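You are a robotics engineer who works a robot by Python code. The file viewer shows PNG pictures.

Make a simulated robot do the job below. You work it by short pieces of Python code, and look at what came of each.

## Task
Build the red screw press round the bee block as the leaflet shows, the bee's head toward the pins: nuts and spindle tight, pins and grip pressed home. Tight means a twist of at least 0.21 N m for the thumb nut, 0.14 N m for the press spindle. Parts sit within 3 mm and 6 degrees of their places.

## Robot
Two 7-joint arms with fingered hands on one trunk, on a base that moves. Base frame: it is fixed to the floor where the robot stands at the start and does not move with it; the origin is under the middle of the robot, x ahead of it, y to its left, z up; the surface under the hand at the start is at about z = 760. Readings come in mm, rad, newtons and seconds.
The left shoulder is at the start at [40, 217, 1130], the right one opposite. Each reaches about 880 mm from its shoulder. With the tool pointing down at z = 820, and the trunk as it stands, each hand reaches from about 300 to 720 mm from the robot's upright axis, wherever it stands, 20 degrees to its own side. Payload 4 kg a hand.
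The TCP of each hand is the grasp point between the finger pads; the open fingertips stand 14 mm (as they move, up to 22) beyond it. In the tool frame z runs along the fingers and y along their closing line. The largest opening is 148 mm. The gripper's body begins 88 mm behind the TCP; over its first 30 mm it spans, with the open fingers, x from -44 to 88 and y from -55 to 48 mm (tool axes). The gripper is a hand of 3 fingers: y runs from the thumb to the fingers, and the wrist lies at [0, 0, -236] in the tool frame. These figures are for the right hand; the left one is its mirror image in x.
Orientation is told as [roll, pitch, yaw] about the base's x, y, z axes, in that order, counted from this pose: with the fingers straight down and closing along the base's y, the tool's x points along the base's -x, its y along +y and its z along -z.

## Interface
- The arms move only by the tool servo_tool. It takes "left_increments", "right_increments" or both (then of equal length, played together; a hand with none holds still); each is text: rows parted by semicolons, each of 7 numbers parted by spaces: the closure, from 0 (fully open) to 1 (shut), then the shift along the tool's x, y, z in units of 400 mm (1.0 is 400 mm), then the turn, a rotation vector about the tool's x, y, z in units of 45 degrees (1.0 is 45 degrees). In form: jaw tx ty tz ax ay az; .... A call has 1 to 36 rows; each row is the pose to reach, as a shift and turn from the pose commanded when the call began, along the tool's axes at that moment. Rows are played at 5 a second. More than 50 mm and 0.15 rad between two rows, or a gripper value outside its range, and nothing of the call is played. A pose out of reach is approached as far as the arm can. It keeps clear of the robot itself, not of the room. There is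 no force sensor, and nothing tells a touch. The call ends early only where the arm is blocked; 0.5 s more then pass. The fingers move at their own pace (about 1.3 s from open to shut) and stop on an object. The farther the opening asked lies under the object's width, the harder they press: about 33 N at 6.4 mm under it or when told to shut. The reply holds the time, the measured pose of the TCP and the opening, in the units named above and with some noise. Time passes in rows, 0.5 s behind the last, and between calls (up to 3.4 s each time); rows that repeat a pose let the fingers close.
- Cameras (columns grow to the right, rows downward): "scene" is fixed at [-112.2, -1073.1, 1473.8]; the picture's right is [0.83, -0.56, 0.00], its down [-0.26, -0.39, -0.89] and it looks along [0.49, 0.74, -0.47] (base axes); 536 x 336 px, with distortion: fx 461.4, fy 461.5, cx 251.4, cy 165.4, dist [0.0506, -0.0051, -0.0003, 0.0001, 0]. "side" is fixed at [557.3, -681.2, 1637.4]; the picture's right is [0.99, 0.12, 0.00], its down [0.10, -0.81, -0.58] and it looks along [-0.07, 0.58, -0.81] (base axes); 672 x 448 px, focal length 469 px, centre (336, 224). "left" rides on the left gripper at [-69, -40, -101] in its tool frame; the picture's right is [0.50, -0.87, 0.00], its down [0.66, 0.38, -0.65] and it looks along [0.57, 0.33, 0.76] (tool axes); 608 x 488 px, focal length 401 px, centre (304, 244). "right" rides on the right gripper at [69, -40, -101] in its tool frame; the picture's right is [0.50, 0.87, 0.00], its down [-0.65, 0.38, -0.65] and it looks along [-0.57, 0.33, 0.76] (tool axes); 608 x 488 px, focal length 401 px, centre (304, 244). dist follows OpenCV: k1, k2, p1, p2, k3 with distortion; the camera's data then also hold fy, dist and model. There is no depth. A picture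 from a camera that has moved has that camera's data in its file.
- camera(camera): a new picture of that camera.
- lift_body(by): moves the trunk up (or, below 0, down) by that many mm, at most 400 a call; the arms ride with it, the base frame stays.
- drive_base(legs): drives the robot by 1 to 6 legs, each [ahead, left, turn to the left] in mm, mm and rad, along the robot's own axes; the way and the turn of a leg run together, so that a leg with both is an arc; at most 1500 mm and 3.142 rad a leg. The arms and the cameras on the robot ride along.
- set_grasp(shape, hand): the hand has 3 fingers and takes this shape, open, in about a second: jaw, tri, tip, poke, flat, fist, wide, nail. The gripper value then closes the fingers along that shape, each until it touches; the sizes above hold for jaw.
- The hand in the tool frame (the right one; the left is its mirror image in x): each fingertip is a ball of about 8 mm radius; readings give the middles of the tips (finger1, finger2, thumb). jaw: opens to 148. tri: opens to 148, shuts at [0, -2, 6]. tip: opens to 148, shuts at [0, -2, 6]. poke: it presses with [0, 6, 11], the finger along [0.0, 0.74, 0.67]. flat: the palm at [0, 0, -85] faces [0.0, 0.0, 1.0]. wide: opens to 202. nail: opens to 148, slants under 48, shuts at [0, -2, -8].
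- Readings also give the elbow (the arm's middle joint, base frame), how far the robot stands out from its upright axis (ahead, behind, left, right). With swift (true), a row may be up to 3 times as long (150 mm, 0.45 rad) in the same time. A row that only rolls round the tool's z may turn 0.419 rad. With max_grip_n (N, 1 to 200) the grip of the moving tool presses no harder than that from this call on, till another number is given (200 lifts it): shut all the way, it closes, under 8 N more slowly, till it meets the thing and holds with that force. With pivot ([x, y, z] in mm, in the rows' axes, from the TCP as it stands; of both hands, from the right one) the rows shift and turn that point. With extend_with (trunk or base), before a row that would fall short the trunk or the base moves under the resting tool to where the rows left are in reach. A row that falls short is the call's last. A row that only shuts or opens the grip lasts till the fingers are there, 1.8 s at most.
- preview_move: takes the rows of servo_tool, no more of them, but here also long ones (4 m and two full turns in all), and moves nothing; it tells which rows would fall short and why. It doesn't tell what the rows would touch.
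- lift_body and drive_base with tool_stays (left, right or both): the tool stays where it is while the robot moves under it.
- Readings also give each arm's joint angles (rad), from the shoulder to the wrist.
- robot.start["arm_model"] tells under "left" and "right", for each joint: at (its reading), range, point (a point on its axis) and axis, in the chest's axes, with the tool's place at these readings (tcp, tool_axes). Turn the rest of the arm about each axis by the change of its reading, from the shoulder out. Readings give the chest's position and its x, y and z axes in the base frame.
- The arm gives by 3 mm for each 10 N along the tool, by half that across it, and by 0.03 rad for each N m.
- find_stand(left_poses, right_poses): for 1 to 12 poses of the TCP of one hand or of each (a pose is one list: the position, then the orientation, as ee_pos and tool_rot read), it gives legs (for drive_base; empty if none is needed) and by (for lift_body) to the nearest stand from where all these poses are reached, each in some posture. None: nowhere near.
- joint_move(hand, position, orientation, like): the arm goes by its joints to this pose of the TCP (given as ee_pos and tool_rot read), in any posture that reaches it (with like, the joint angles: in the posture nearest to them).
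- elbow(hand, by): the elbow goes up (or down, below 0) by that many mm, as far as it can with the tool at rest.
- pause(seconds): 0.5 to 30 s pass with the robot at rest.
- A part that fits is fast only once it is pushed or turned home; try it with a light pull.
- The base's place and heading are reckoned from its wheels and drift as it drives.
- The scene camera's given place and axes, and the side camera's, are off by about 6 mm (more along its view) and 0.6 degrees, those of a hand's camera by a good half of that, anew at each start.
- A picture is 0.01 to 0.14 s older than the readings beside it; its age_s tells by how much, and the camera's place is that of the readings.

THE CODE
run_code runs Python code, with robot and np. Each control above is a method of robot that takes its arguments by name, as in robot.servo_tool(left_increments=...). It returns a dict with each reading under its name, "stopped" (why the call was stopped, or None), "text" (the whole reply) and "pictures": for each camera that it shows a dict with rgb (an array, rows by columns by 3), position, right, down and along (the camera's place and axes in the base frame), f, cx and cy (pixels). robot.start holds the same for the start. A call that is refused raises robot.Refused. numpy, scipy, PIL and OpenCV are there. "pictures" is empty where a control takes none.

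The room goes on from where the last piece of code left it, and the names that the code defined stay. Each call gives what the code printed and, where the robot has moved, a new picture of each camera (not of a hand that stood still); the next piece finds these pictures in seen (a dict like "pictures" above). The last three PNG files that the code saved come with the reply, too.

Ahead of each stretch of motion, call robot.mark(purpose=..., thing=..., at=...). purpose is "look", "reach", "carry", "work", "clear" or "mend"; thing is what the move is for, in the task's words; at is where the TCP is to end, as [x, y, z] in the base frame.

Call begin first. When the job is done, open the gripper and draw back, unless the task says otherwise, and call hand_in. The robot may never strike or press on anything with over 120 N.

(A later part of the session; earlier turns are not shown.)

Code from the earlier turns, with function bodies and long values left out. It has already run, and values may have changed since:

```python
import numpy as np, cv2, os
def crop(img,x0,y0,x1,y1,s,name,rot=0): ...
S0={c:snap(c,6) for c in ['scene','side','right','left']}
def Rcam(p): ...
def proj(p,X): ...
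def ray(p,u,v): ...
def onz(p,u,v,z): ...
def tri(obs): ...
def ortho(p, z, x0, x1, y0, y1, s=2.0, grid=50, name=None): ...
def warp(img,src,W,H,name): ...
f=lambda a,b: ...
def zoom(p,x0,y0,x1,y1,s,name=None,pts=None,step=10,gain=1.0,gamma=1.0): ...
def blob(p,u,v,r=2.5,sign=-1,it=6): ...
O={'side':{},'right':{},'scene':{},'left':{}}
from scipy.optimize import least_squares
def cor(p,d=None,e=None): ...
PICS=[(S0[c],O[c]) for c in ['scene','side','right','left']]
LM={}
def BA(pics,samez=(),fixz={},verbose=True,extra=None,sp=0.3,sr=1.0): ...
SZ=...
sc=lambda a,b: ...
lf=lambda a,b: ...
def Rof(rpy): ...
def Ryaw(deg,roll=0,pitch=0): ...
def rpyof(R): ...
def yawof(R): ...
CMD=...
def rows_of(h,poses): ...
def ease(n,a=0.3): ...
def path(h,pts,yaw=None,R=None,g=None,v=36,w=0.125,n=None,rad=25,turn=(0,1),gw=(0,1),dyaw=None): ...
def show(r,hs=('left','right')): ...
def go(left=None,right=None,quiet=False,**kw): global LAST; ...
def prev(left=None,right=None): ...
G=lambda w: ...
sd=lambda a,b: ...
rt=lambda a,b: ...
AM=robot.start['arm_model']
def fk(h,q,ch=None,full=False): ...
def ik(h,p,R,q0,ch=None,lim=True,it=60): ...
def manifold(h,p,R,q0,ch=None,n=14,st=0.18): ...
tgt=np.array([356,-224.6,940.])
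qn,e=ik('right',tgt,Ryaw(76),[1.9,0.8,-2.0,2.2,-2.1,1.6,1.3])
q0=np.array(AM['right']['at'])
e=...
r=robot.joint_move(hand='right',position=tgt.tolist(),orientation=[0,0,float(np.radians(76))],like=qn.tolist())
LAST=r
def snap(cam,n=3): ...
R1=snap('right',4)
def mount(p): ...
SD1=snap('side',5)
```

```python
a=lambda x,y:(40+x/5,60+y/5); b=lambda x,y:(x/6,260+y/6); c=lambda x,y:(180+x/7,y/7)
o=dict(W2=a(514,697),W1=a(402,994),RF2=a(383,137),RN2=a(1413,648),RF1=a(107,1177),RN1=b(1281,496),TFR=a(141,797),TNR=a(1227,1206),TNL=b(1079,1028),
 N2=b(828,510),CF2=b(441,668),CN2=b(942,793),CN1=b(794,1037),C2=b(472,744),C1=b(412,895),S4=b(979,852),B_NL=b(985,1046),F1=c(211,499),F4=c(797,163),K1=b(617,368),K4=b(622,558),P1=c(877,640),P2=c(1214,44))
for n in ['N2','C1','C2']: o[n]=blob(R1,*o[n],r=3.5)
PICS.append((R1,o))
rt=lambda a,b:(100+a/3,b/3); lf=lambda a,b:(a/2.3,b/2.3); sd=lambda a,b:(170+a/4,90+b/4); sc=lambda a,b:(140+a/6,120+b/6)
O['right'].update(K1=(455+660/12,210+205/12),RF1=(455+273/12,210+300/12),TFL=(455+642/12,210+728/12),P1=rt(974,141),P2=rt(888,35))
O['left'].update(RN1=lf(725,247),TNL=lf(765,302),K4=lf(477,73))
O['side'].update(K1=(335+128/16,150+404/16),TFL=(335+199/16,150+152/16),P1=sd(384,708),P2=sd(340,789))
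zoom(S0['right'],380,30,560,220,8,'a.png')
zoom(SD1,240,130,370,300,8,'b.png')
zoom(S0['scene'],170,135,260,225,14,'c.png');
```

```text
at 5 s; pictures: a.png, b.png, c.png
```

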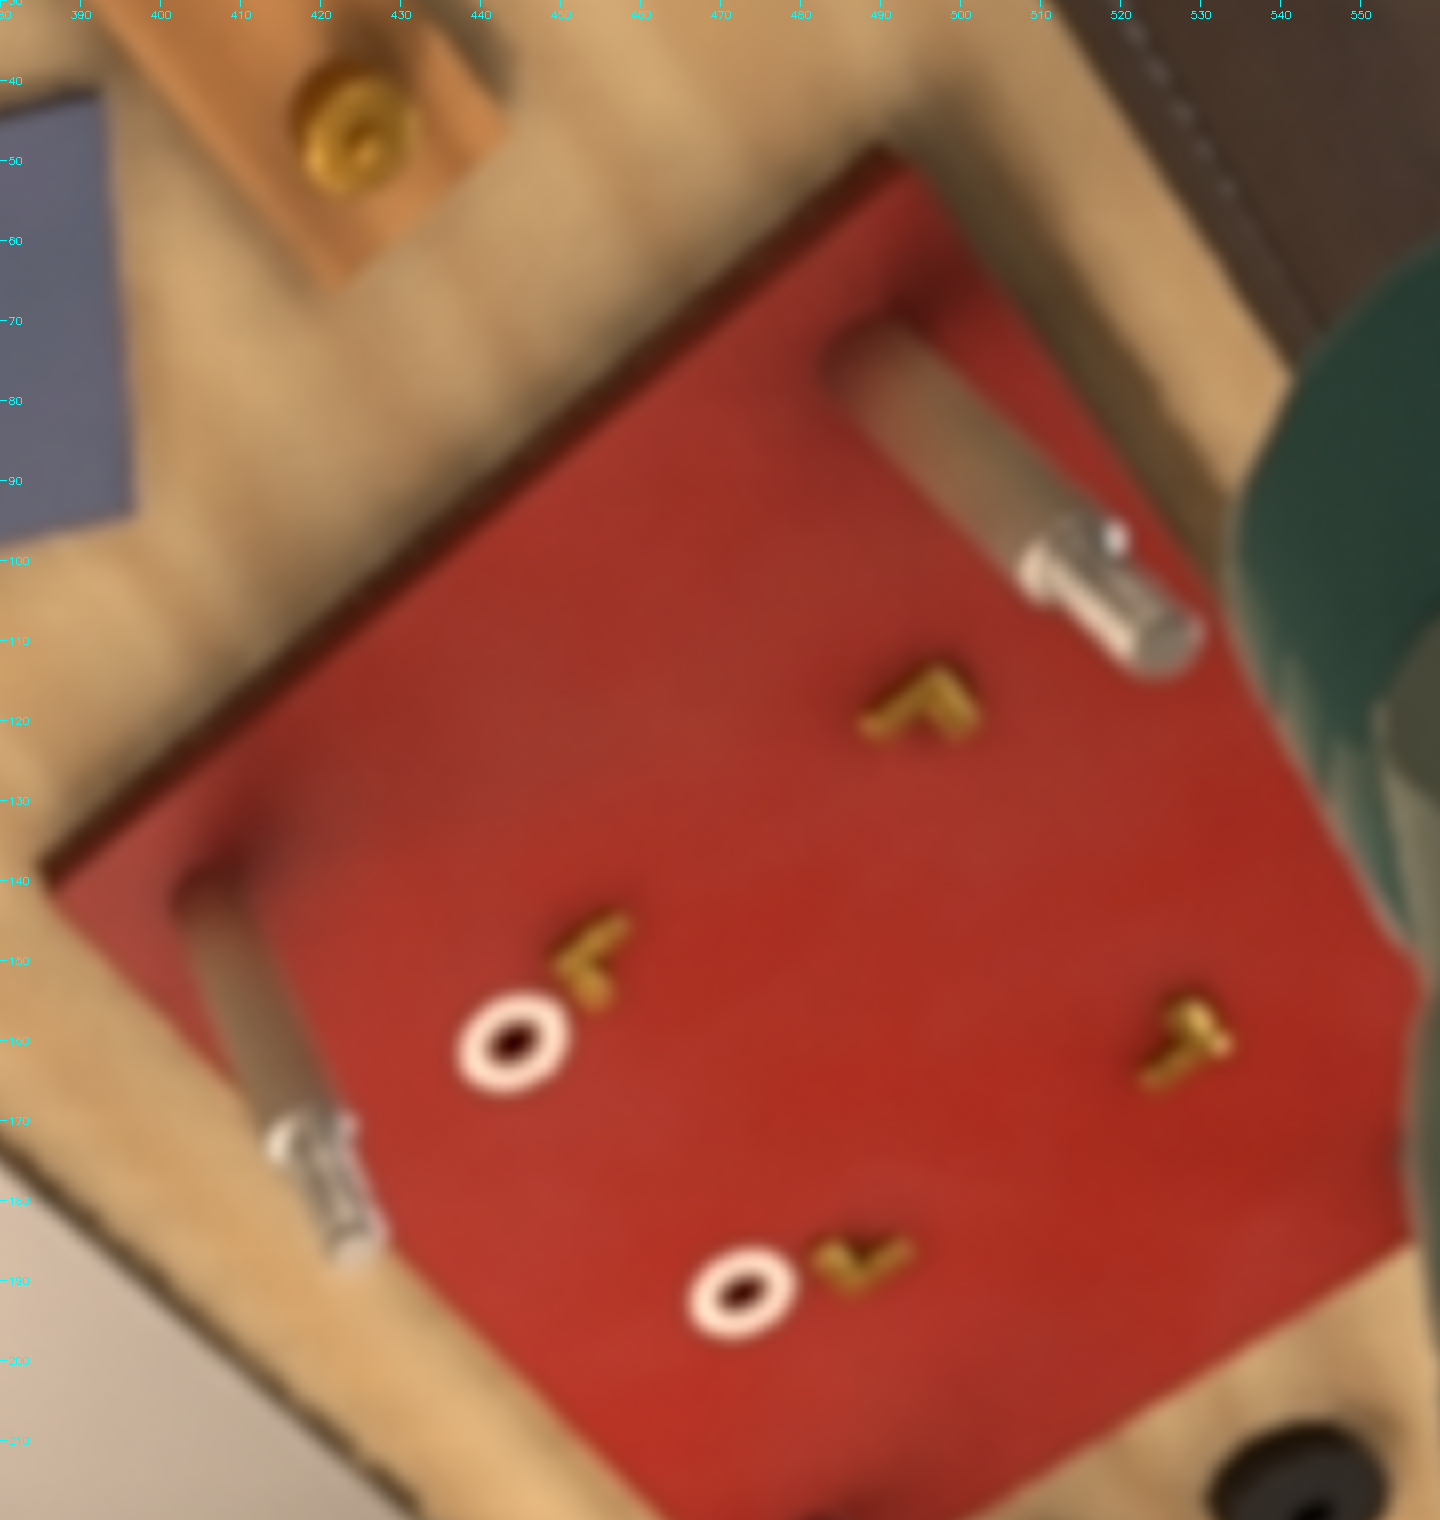

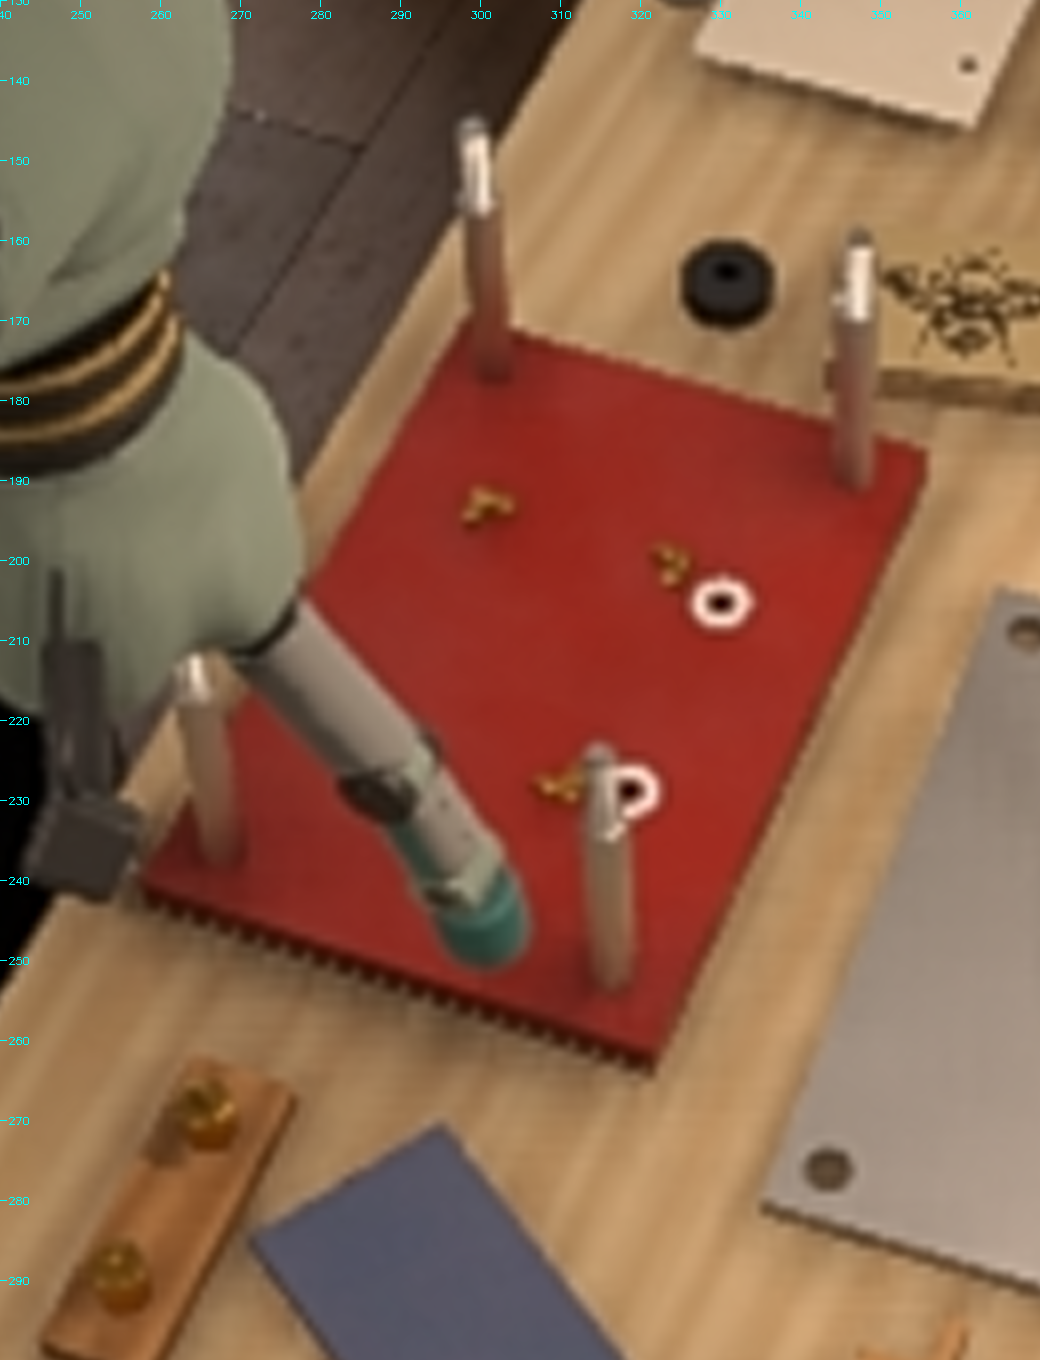

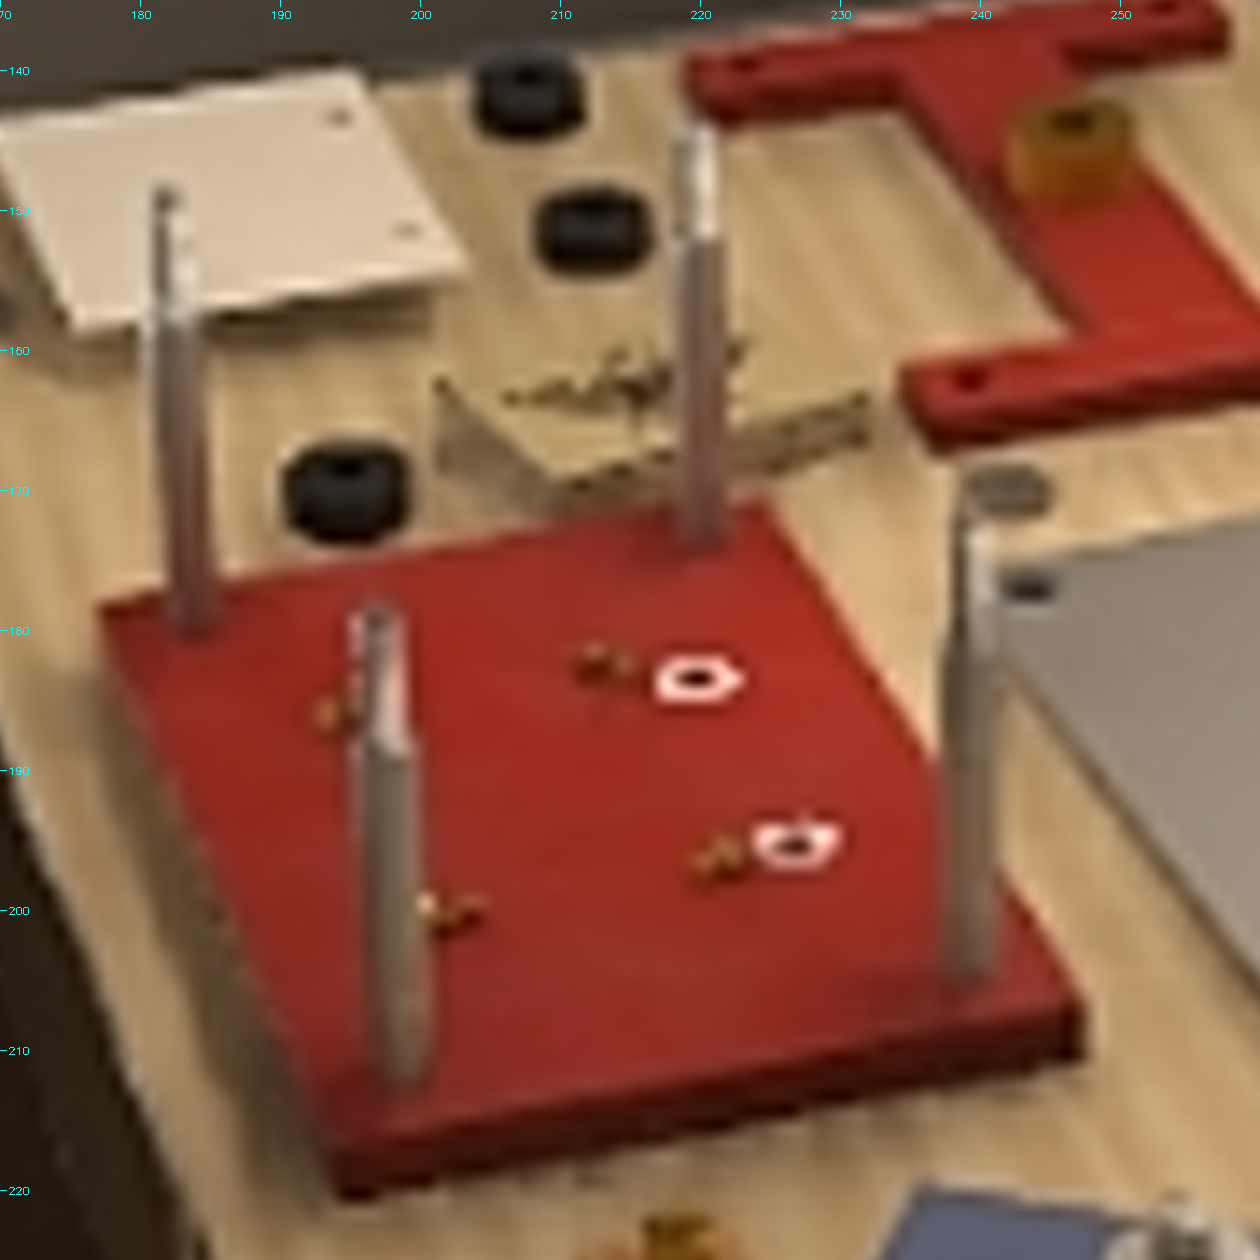

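```python
a=lambda x,y:(380+x/8,30+y/8); b=lambda x,y:(240+x/8,130+y/8); c=lambda x,y:(170+x/14,135+y/14)
O['right'].update(TNR=a(1163,641),TFR=a(358,1249),RF2=a(52,897),RN2=a(918,168),P1=a(362,148))
O['side'].update(TNL=b(473,129),TFR=b(600,755),RF1=b(929,451),RF2=b(657,1053),RN2=b(138,880))
O['scene'].update(TNL=c(166,196),TNR=c(376,615),RN1=c(97,607),RF1=c(767,497),RF2=c(1085,1003),RN2=c(335,1152),K4=c(434,377),N2=c(347,466),N3=c(594,206),N4=c(528,76),YA=c(745,66),YN=c(1073,123))
SZ[3]+=['RN1']; SZ+=[['TFL','TFR','TNL','TNR'],['K1','K4'],['P1','P2']]
names=BA(PICS,SZ,sp=0.5,sr=1.5)
for n in names: print(n,LM[n])
```

```text
scene [-3.94 -0.62 -1.03  5.53  0.74  4.86] +- [2.88 2.61 3.76 1.81 2.44 2.53]
side [-1.41  3.52 -0.8   4.51  1.1  -1.46] +- [2.46 2.59 2.96 2.46 2.64 2.58]
left [ 0.69  2.03 -3.55  1.03 -1.32  6.19] +- [1.69 1.71 2.34 3.13 3.27 3.27]
right [ 2.95 -1.96  2.31 -3.75  0.21 -1.95] +- [0.83 1.46 1.75 1.73 2.14 2.23]
0 scene 33 rms 0.19  []
1 side 40 rms 0.22  []
2 right 33 rms 0.29 [ 0.15  0.14  0.05 -0.15  0.27 -0.79] []
3 left 11 rms 0.14 [ 0.04  0.1  -0.05  0.16 -0.2   0.76] []
4 right 23 rms 0.26 [-0.02 -0.23 -0.01 -0.36 -0.24  0.48] []
B_FL [787.87 236.   769.35]
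B_FR [ 607.28 -501.18  769.37]
B_NL [410.93 328.86 769.37]
B_NR [ 228.94 -408.47  769.37]
C1 [529.68 253.11 784.68]
C2 [512.88 185.28 784.7 ]
CF2 [516.09 158.5  784.67]
CN1 [451.62 297.58 784.72]
CN2 [423.59 180.69 784.64]
F1 [ 410.68 -209.76  774.12]
F2 [ 469.4  -273.66  774.11]
F3 [ 426.57 -313.25  774.11]
F4 [ 367.44 -250.1   774.12]
K1 [481.08  55.28 784.6 ]
K4 [482.06 111.56 784.62]
N1 [ 455.98 -363.45  782.07]
N2 [447.37  90.65 782.05]
N3 [559.48 176.95 782.06]
N4 [583.04 252.58 782.06]
P1 [ 352.57 -222.85  799.19]
P2 [ 340.78 -271.4   799.2 ]
PA [551.   -33.1  778.29]
PB [662.11 -56.58 778.29]
PC [ 625.01 -236.06  778.28]
PD [ 513.58 -213.29  778.29]
RF1 [516.04  24.56 785.24]
RF2 [ 463.5  -188.1   785.23]
RN1 [370.69  59.17 785.25]
RN2 [ 318.56 -151.82  785.22]
S1 [ 532.42 -324.95  782.55]
S2 [ 353.48 -376.86  773.27]
S3 [574.84  13.88 773.28]
S4 [416.48 224.92 773.27]
TFL [494.71  10.66 887.94]
TFR [ 450.45 -166.78  887.94]
TNL [383.74  38.04 887.95]
TNR [ 340.03 -139.71  887.95]
W1 [462.93 -38.63 785.25]
W2 [ 446.05 -106.64  785.24]
YA [632.81 228.52 782.55]
YB [743.   201.25 782.55]
YC [698.77  23.23 782.55]
YD [588.39  50.65 782.55]
YN [666.3  126.79 797.29]
at 5 s; pictures: none, as the robot has not moved
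```

```python
robot.mark(purpose='reach',thing='first pin',at=[352.6,-222.9,790])
pl=path('left',[[530,170,935]],yaw=89,g=G(105))
pr=path('right',[[352.6,-222.9,822]],g=G(34),n=len(pl)-2,gw=(0,0.01))
print(len(pl))
r=go(left=pl,right=pr)
R2=snap('right',4); L1=snap('left',4)
def over(p,name,s=2.4,box=(0,0,608,488),**k):
    q=cor(p); return zoom(p,*box,s,name,{n:proj(q,X) for n,X in LM.items() if (X-q['position'])@q['along']>0},step=20,**k)
over(R2,'a.png'); over(L1,'b.png'); print(mount(R2)[0],mount(L1)[0])
```

```text
16
left pos [529.  169.2 936.1] err [-1.  -0.8  1.1] yaw 88.9 rot err mrad [ 0.07  4.   -2.34] width 102.2 tips [[-51.8, 30.7, 5.9], [51.9, 29.4, 5.9], [0.1, -60.5, 6.0]] q [1.682, 0.59, -1.595, 1.63, -2.115, 1.957, 0.382]
right pos [ 352.1 -223.4  822. ] err [-0.5 -0.5  0. ] yaw 76.0 rot err mrad [ 1.7  -1.45 -0.45] width 34.1 tips [[21.2, 11.7, 6.2], [-20.6, 11.3, 5.7], [-1.0, -24.9, 5.2]] q [1.71, 0.883, -2.023, 2.344, -2.192, 1.499, 1.279]
[  69.36  -41.39 -101.4 ] [-68.68 -38.35 -99.65]
at 10 s; pictures: scene, right, left, side, a.png, b.png
```

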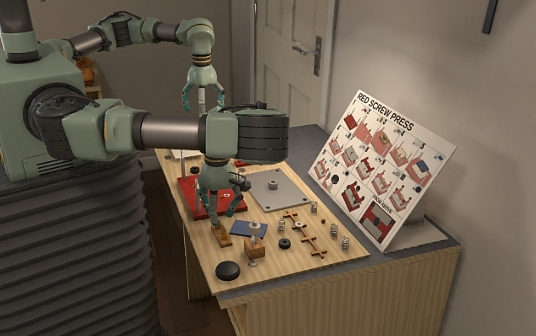

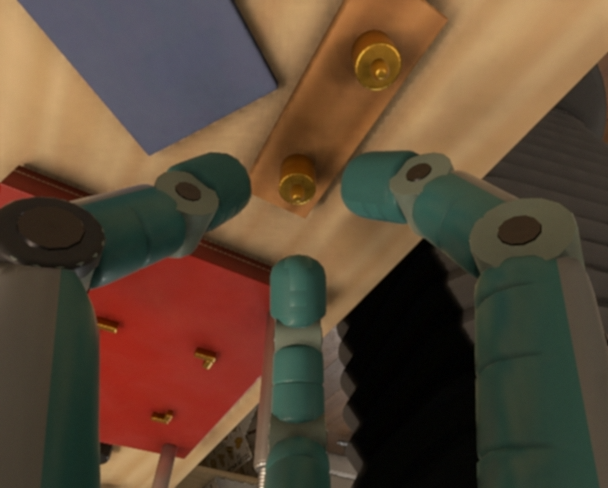

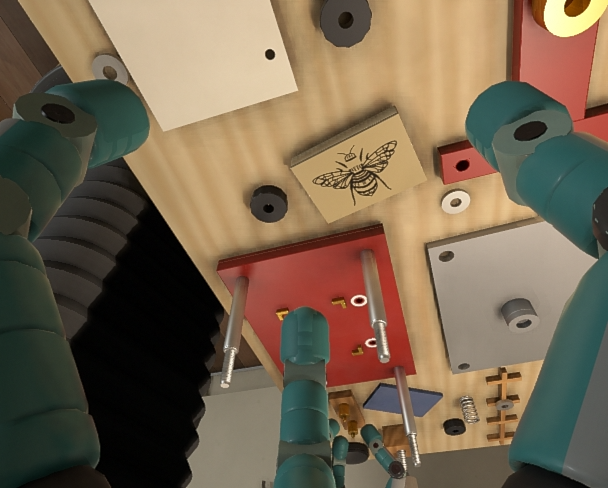

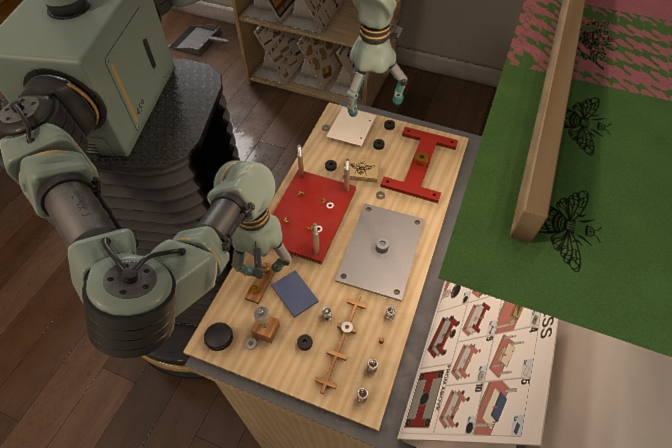

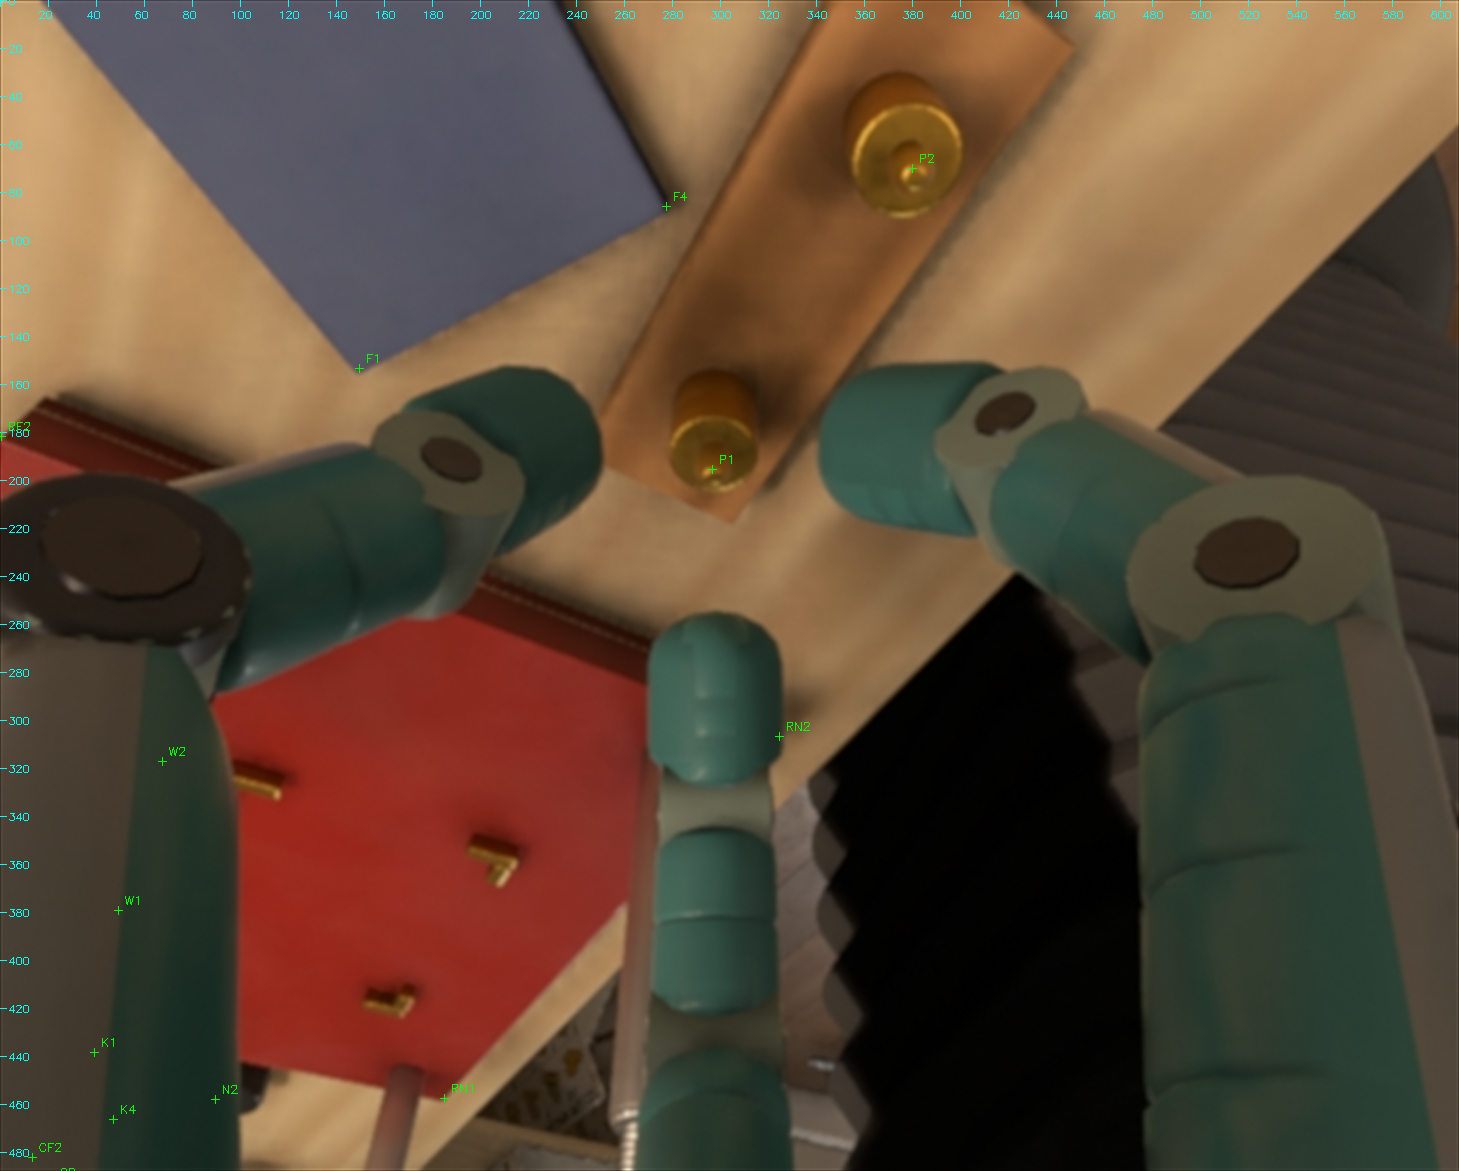

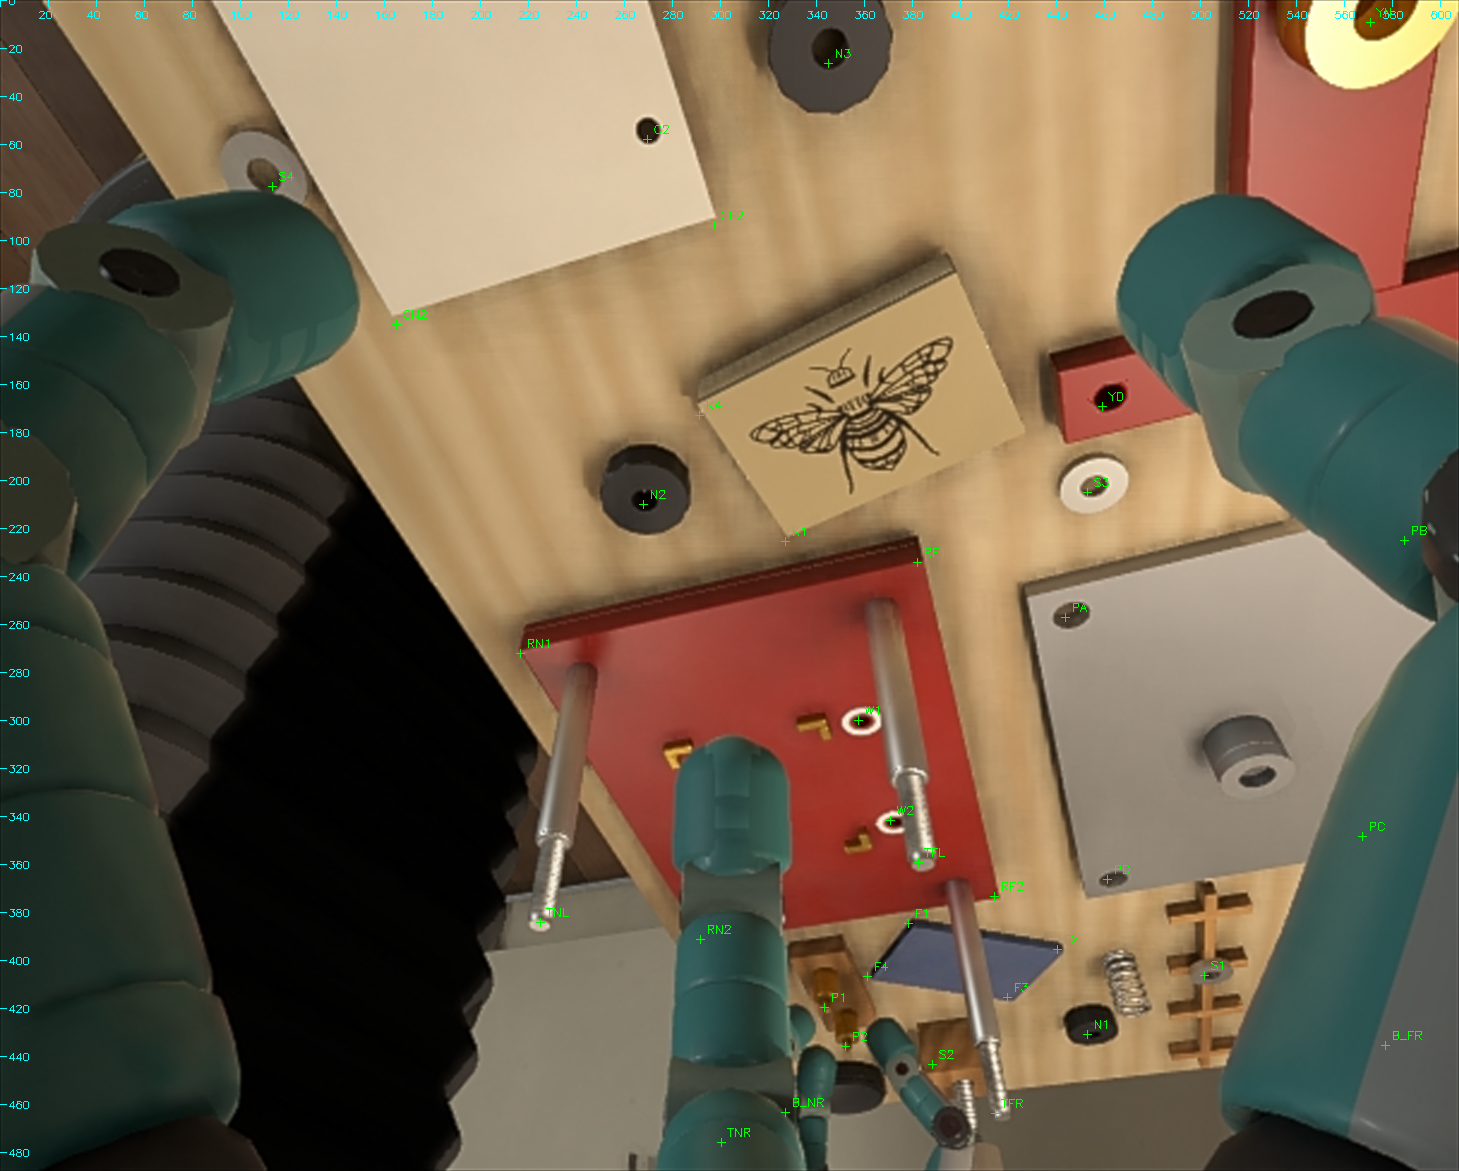

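```python
def edges(p,uv,nrm,k=3.0,sig=0.6,pol=0,ch=None):
    img=np.asarray(p['rgb'],np.float32)
    if ch is not None: img=(img@np.float32(ch))[...,None]
    ts=np.arange(-k-1.5,k+1.51,0.125)
    U=(uv[:,0,None]+nrm[:,0,None]*ts-.5).astype(np.float32);V=(uv[:,1,None]+nrm[:,1,None]*ts-.5).astype(np.float32)
    from scipy.ndimage import gaussian_filter1d,map_coordinates
    a=np.stack([map_coordinates(img[...,c],[V,U],order=3,mode='nearest') for c in range(img.shape[2])],-1)
    d=gaussian_filter1d(a,sig*8,axis=1,order=1)*8
    g=np.linalg.norm(d,axis=2) if pol==0 else np.clip(pol*d.mean(2),0,None)
    g[:,np.abs(ts)>k]=0; i=g.argmax(1); t=ts[i]; w=g[np.arange(len(i)),i]
    ok=(np.abs(t)<k-0.2)&(uv[:,0]>1)&(uv[:,1]>1)&(uv[:,0]<img.shape[1]-1)&(uv[:,1]<img.shape[0]-1)
    return uv+nrm*t[:,None],w*ok
def line2d(p,a,b,k=2.5,**kw):
    a=np.array(a,float);b=np.array(b,float)
    for it in range(2):
        d=(b-a)/np.linalg.norm(b-a); n=np.array([-d[1],d[0]]); s=np.linspace(0,1,max(8,int(np.linalg.norm(b-a))))
        uv=a+s[:,None]*(b-a); e,w=edges(p,uv,np.tile(n,(len(s),1)),k if it==0 else 1.5,**kw); t=(e-uv)@n; m=w>0.3*np.median(w[w>0])
        x=least_squares(lambda x:x[0]+(x[1]-x[0])*s[m]-t[m],[np.median(t[m])]*2,loss='cauchy',f_scale=0.25).x
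        a=a+n*x[0];b=b+n*x[1]
    return a,b
def isect(l1,l2):
    h=lambda l:np.cross([*l[0],1],[*l[1],1]); x=np.cross(h(l1),h(l2)); return tuple(x[:2]/x[2])
def corner(p,c,a,b,L=30,s=3,**kw):
    c=np.array(c,float); ls=[]
    for q in(a,b):
        d=np.array(q)-c; n=np.linalg.norm(d); d=d/n; ls.append(line2d(p,c+d*s,c+d*min(L,n),**kw))
    return isect(*ls)
def circ(p,X,r,arc=(0,360),k=3.0,fixr=False,q=None,ret=False,**kw):
    """horizontal circle at the height of X; arc in degrees, 0 = toward the camera"""
    q=q or cor(p); X=np.array(X,float); d=q['position']-X; a0=np.arctan2(d[1],d[0])
    arcs=arc if isinstance(arc,list) else [arc]
    th=a0+np.radians(np.concatenate([np.arange(a,b,4.) for a,b in arcs])); D=np.c_[np.cos(th),np.sin(th),0*th]
    x=np.array([X[0],X[1],r]); pts=lambda x:proj(q,np.array([x[0],x[1],X[2]])+D*(r if fixr else x[2]))
    for it in range(4):
        uv=pts(x); T=proj(q,np.array([x[0],x[1],X[2]])+D*x[2]+np.c_[-D[:,1],D[:,0],0*th]*0.01)-uv; T/=np.linalg.norm(T,axis=1)[:,None]
        N=np.c_[T[:,1],-T[:,0]]; N*=np.sign(((uv-proj(q,[x[0],x[1],X[2]]))*N).sum(1))[:,None]
        e,w=edges(p,uv,N,k if it<2 else min(k,1.8),**kw); m=w>0.2*np.median(w[w>0])
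        s=least_squares(lambda y:np.r_[((pts(y)-e)*N).sum(1)[m],(y[2]-r)*(100 if fixr else 1e-3)],x,loss='cauchy',f_scale=0.3); x=s.x
    C=np.array([x[0],x[1],X[2]]); p.setdefault('dbg',[]).extend(pts(x).tolist())
    return C,round(float(x[2]),2),tuple(proj(q,C)),round(float(np.median(np.abs(s.fun))),2)
def obs(p,o,n,uv,r,z=None,**k):
    X=onz(cor(p),*uv,LM[n][2] if z is None else z); C,rr,c,e=circ(p,X,r,**k); o[n]=c; print(n,C,rr,e); return C
a=lambda x,y:(x/2.4,y/2.4)
o={}
obs(L1,o,'C2',a(649,130),2.7); obs(L1,o,'N2',a(646,500),4); obs(L1,o,'N3',a(830,48),4,k=2);obs(L1,o,'S3',a(1094,485),12,arc=(60,300)); obs(L1,o,'S4',a(264,175),12,arc=(100,260),fixr=True)
obs(L1,o,'YD',a(1110,397),4.5); obs(L1,o,'PA',a(1071,615),7); obs(L1,o,'PD',a(1112,879),7); obs(L1,o,'W1',a(862,721),9,pol=-1,k=2);obs(L1,o,'W2',a(893,823),9,pol=-1,k=2,fixr=True)
o['CF2']=corner(L1,a(716,217),a(650,0),a(394,315)); o['CN2']=corner(L1,a(394,315),a(716,217),a(215,0),L=20)
o['K1']=corner(L1,a(789,537),a(698,405),a(1026,431)); o['K2']=corner(L1,a(1026,431),a(789,537),a(956,271)); o['K3']=corner(L1,a(956,271),a(1026,431),a(698,405)); o['K4']=corner(L1,a(698,405),a(956,271),a(789,537))
o['RN1']=corner(L1,a(521,648),a(680,935),a(921,557),k=1.6);o['RF1']=corner(L1,a(921,557),a(521,648),a(998,896),k=1.6); o['RF2']=corner(L1,a(998,896),a(921,557),a(790,929),L=12)
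o['TNL']=a(540,926);o['TFL']=a(923,864);o['TFR']=a(1002,1116); o['S1']=a(1212,971); o['N1']=a(1092,1034)+(1.0,)
oL1=o; o={}
o['F1']=corner(R2,a(360,371),a(40,0),a(668,210)); o['F4']=corner(R2,a(668,210),a(360,371),a(555,0)); o['RN1']=corner(R2,a(446,1099),a(240,1062),a(625,905),L=9)
oR2=o
print(circ(R2,onz(cor(R2),*a(714,454),794),8)); print(circ(R2,onz(cor(R2),*a(907,160),794),8))
print(circ(R1,onz(cor(R1),305.2,87.9,794),8))
pp=lambda o:{n:v[:2] for n,v in o.items()}
zoom(L1,200,90,520,480,4,'a.png',pp(oL1)); zoom(R2,250,10,450,230,6,'b.png',R2['dbg']);
```

```text
C2 [514.27 186.95 784.7 ] 2.99 0.05
N2 [448.52  91.92 782.05] 4.17 0.07
N3 [561.29 179.56 782.06] 4.32 0.07
S3 [577.65  15.24 773.28] 11.09 0.07
S4 [416.86 226.91 773.27] 12.0 0.24
YD [591.35  52.67 782.55] 4.68 0.08
PA [553.09 -33.15 778.29] 6.59 0.08
PD [ 515.95 -214.46  778.29] 6.59 0.07
W1 [463.77 -40.19 785.25] 8.02 0.08
W2 [ 447.96 -109.25  785.24] 9.0 0.16
numpy/_core/fromnumeric.py:3860: RuntimeWarning: Mean of empty slice.
  return _methods._mean(a, axis=axis, dtype=dtype,
numpy/_core/_methods.py:144: RuntimeWarning: invalid value encountered in divide
  ret = ret.dtype.type(ret / rcount)
numpy/_core/_methods.py:144: RuntimeWarning: invalid value encountered in scalar divide
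  ret = ret.dtype.type(ret / rcount)
Traceback (most recent call last):
  File "code16", line 50, in <module>
    o['RN1']=corner(L1,a(521,648),a(680,935),a(921,557),k=1.6);o['RF1']=corner(L1,a(921,557),a(521,648),a(998,896),k=1.6); o['RF2']=corner(L1,a(998,896),a(921,557),a(790,929),L=12)
                                                                        ~~~~~~^^^^^^^^^^^^^^^^^^^^^^^^^^^^^^^^^^^^^^^^^^^
  File "code16", line 27, in corner
    d=np.array(q)-c; n=np.linalg.norm(d); d=d/n; ls.append(line2d(p,c+d*s,c+d*min(L,n),**kw))
                                                           ~~~~~~^^^^^^^^^^^^^^^^^^^^^^^^^^^
  File "code16", line 19, in line2d
    x=least_squares(lambda x:x[0]+(x[1]-x[0])*s[m]-t[m],[np.median(t[m])]*2,loss='cauchy',f_scale=0.25).x
      ~~~~~~~~~~~~~^^^^^^^^^^^^^^^^^^^^^^^^^^^^^^^^^^^^^^^^^^^^^^^^^^^^^^^^^^^^^^^^^^^^^^^^^^^^^^^^^^^^
ValueError: Initial guess is outside of provided bounds
at 10 s; pictures: none, as the robot has not moved
```

```python
pp=lambda o:{n:v[:2] for n,v in o.items()}
zoom(L1,200,90,500,400,5,'a.png',pp(o)); zoom(L1,300,340,540,480,6,'b.png');
```

```text
at 10 s; pictures: a.png, b.png
```

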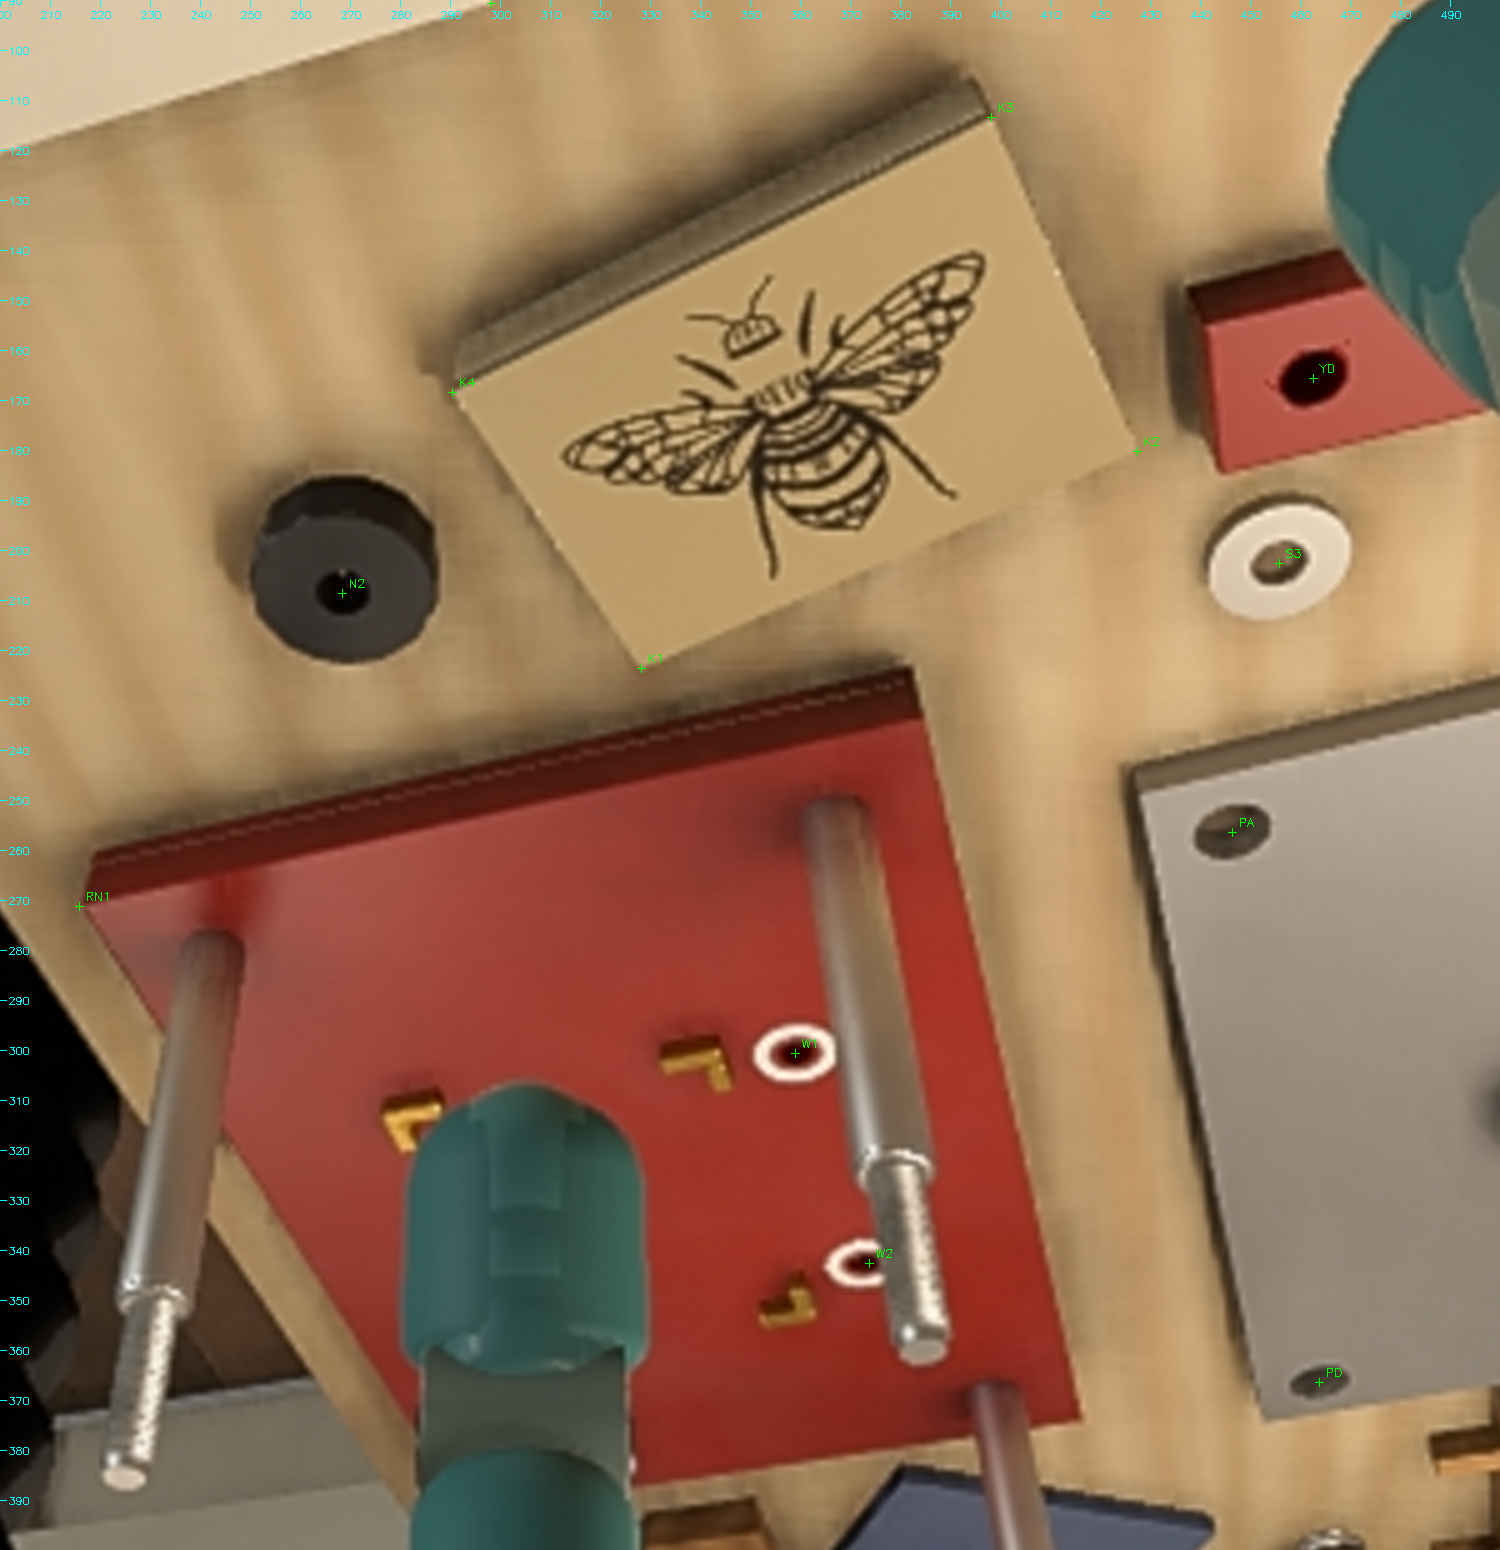

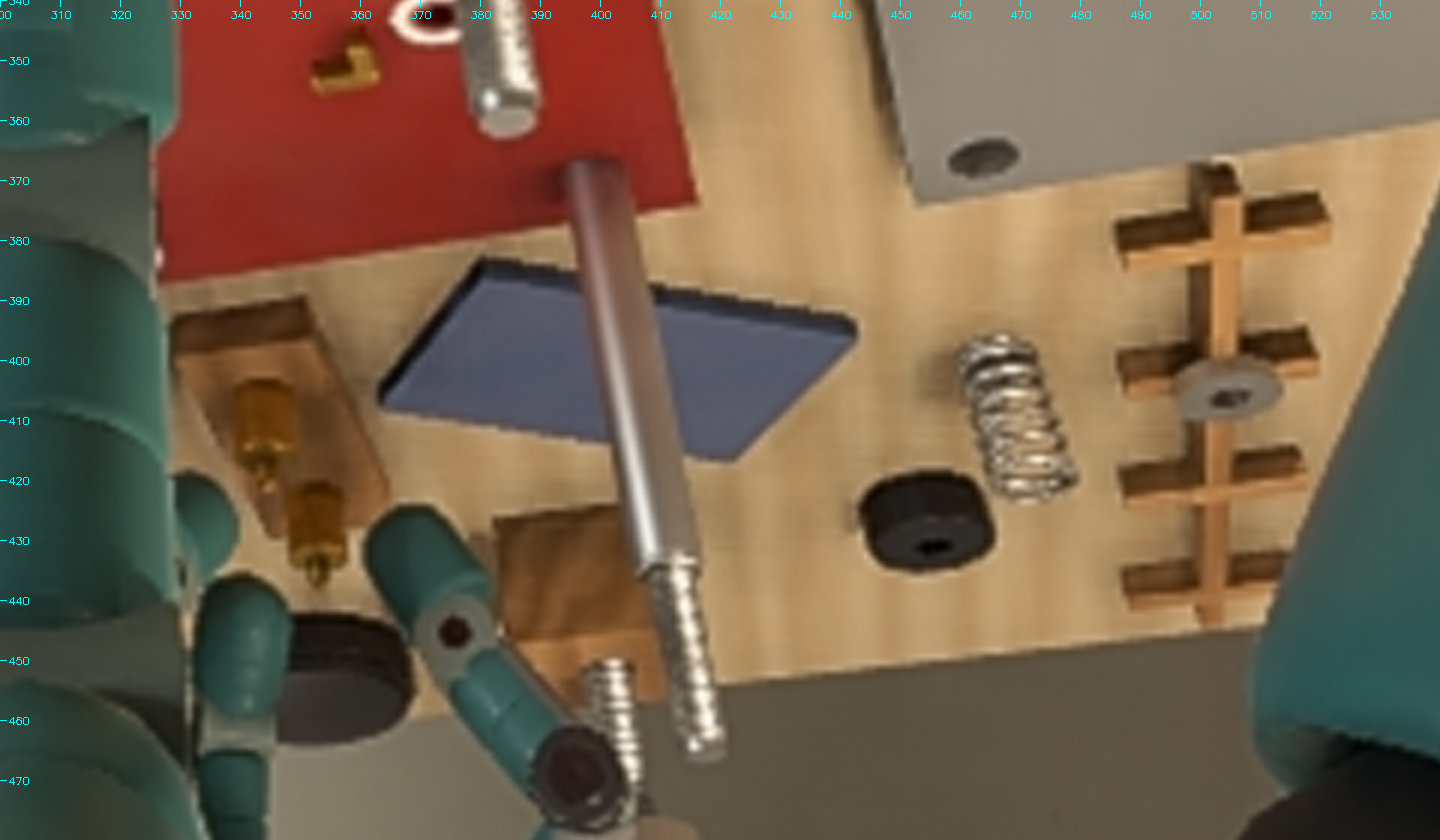

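```python
a5=lambda x,y:(200+x/5,90+y/5); b6=lambda x,y:(300+x/6,340+y/6)
o.update(RN1=a5(83,906),RF1=a5(923,716),RF2=a5(1082,1417),K2=a5(1139,449),K3=a5(992,116),K4=a5(452,392),TNL=a5(124,1476),TFL=a5(922,1350),TFR=b6(705,749),S1=b6(1229,393),N1=b6(935,545),F1=b6(484,277),F2=b6(858,335),F3=b6(734,463),F4=b6(379,406),P1=b6(267,481),P2=b6(318,578),W2=a5(861,1263))
oL1=o; o={}
o['F1']=corner(R2,a(360,371),a(40,0),a(668,210)); o['F4']=corner(R2,a(668,210),a(360,371),a(555,0)); o['RN1']=a(446,1099)
oR2=o
PICS+=[(L1,oL1),(R2,oR2)]
SZ[-2]+=['K2','K3']
O['side']['K2']=(335+673/16,150+456/16); O['right']['K2']=(455+172/12,210+625/12)
zoom(R2,250,10,450,230,6,'b.png',pp(oR2));
```

```text
at 10 s; pictures: b.png
```

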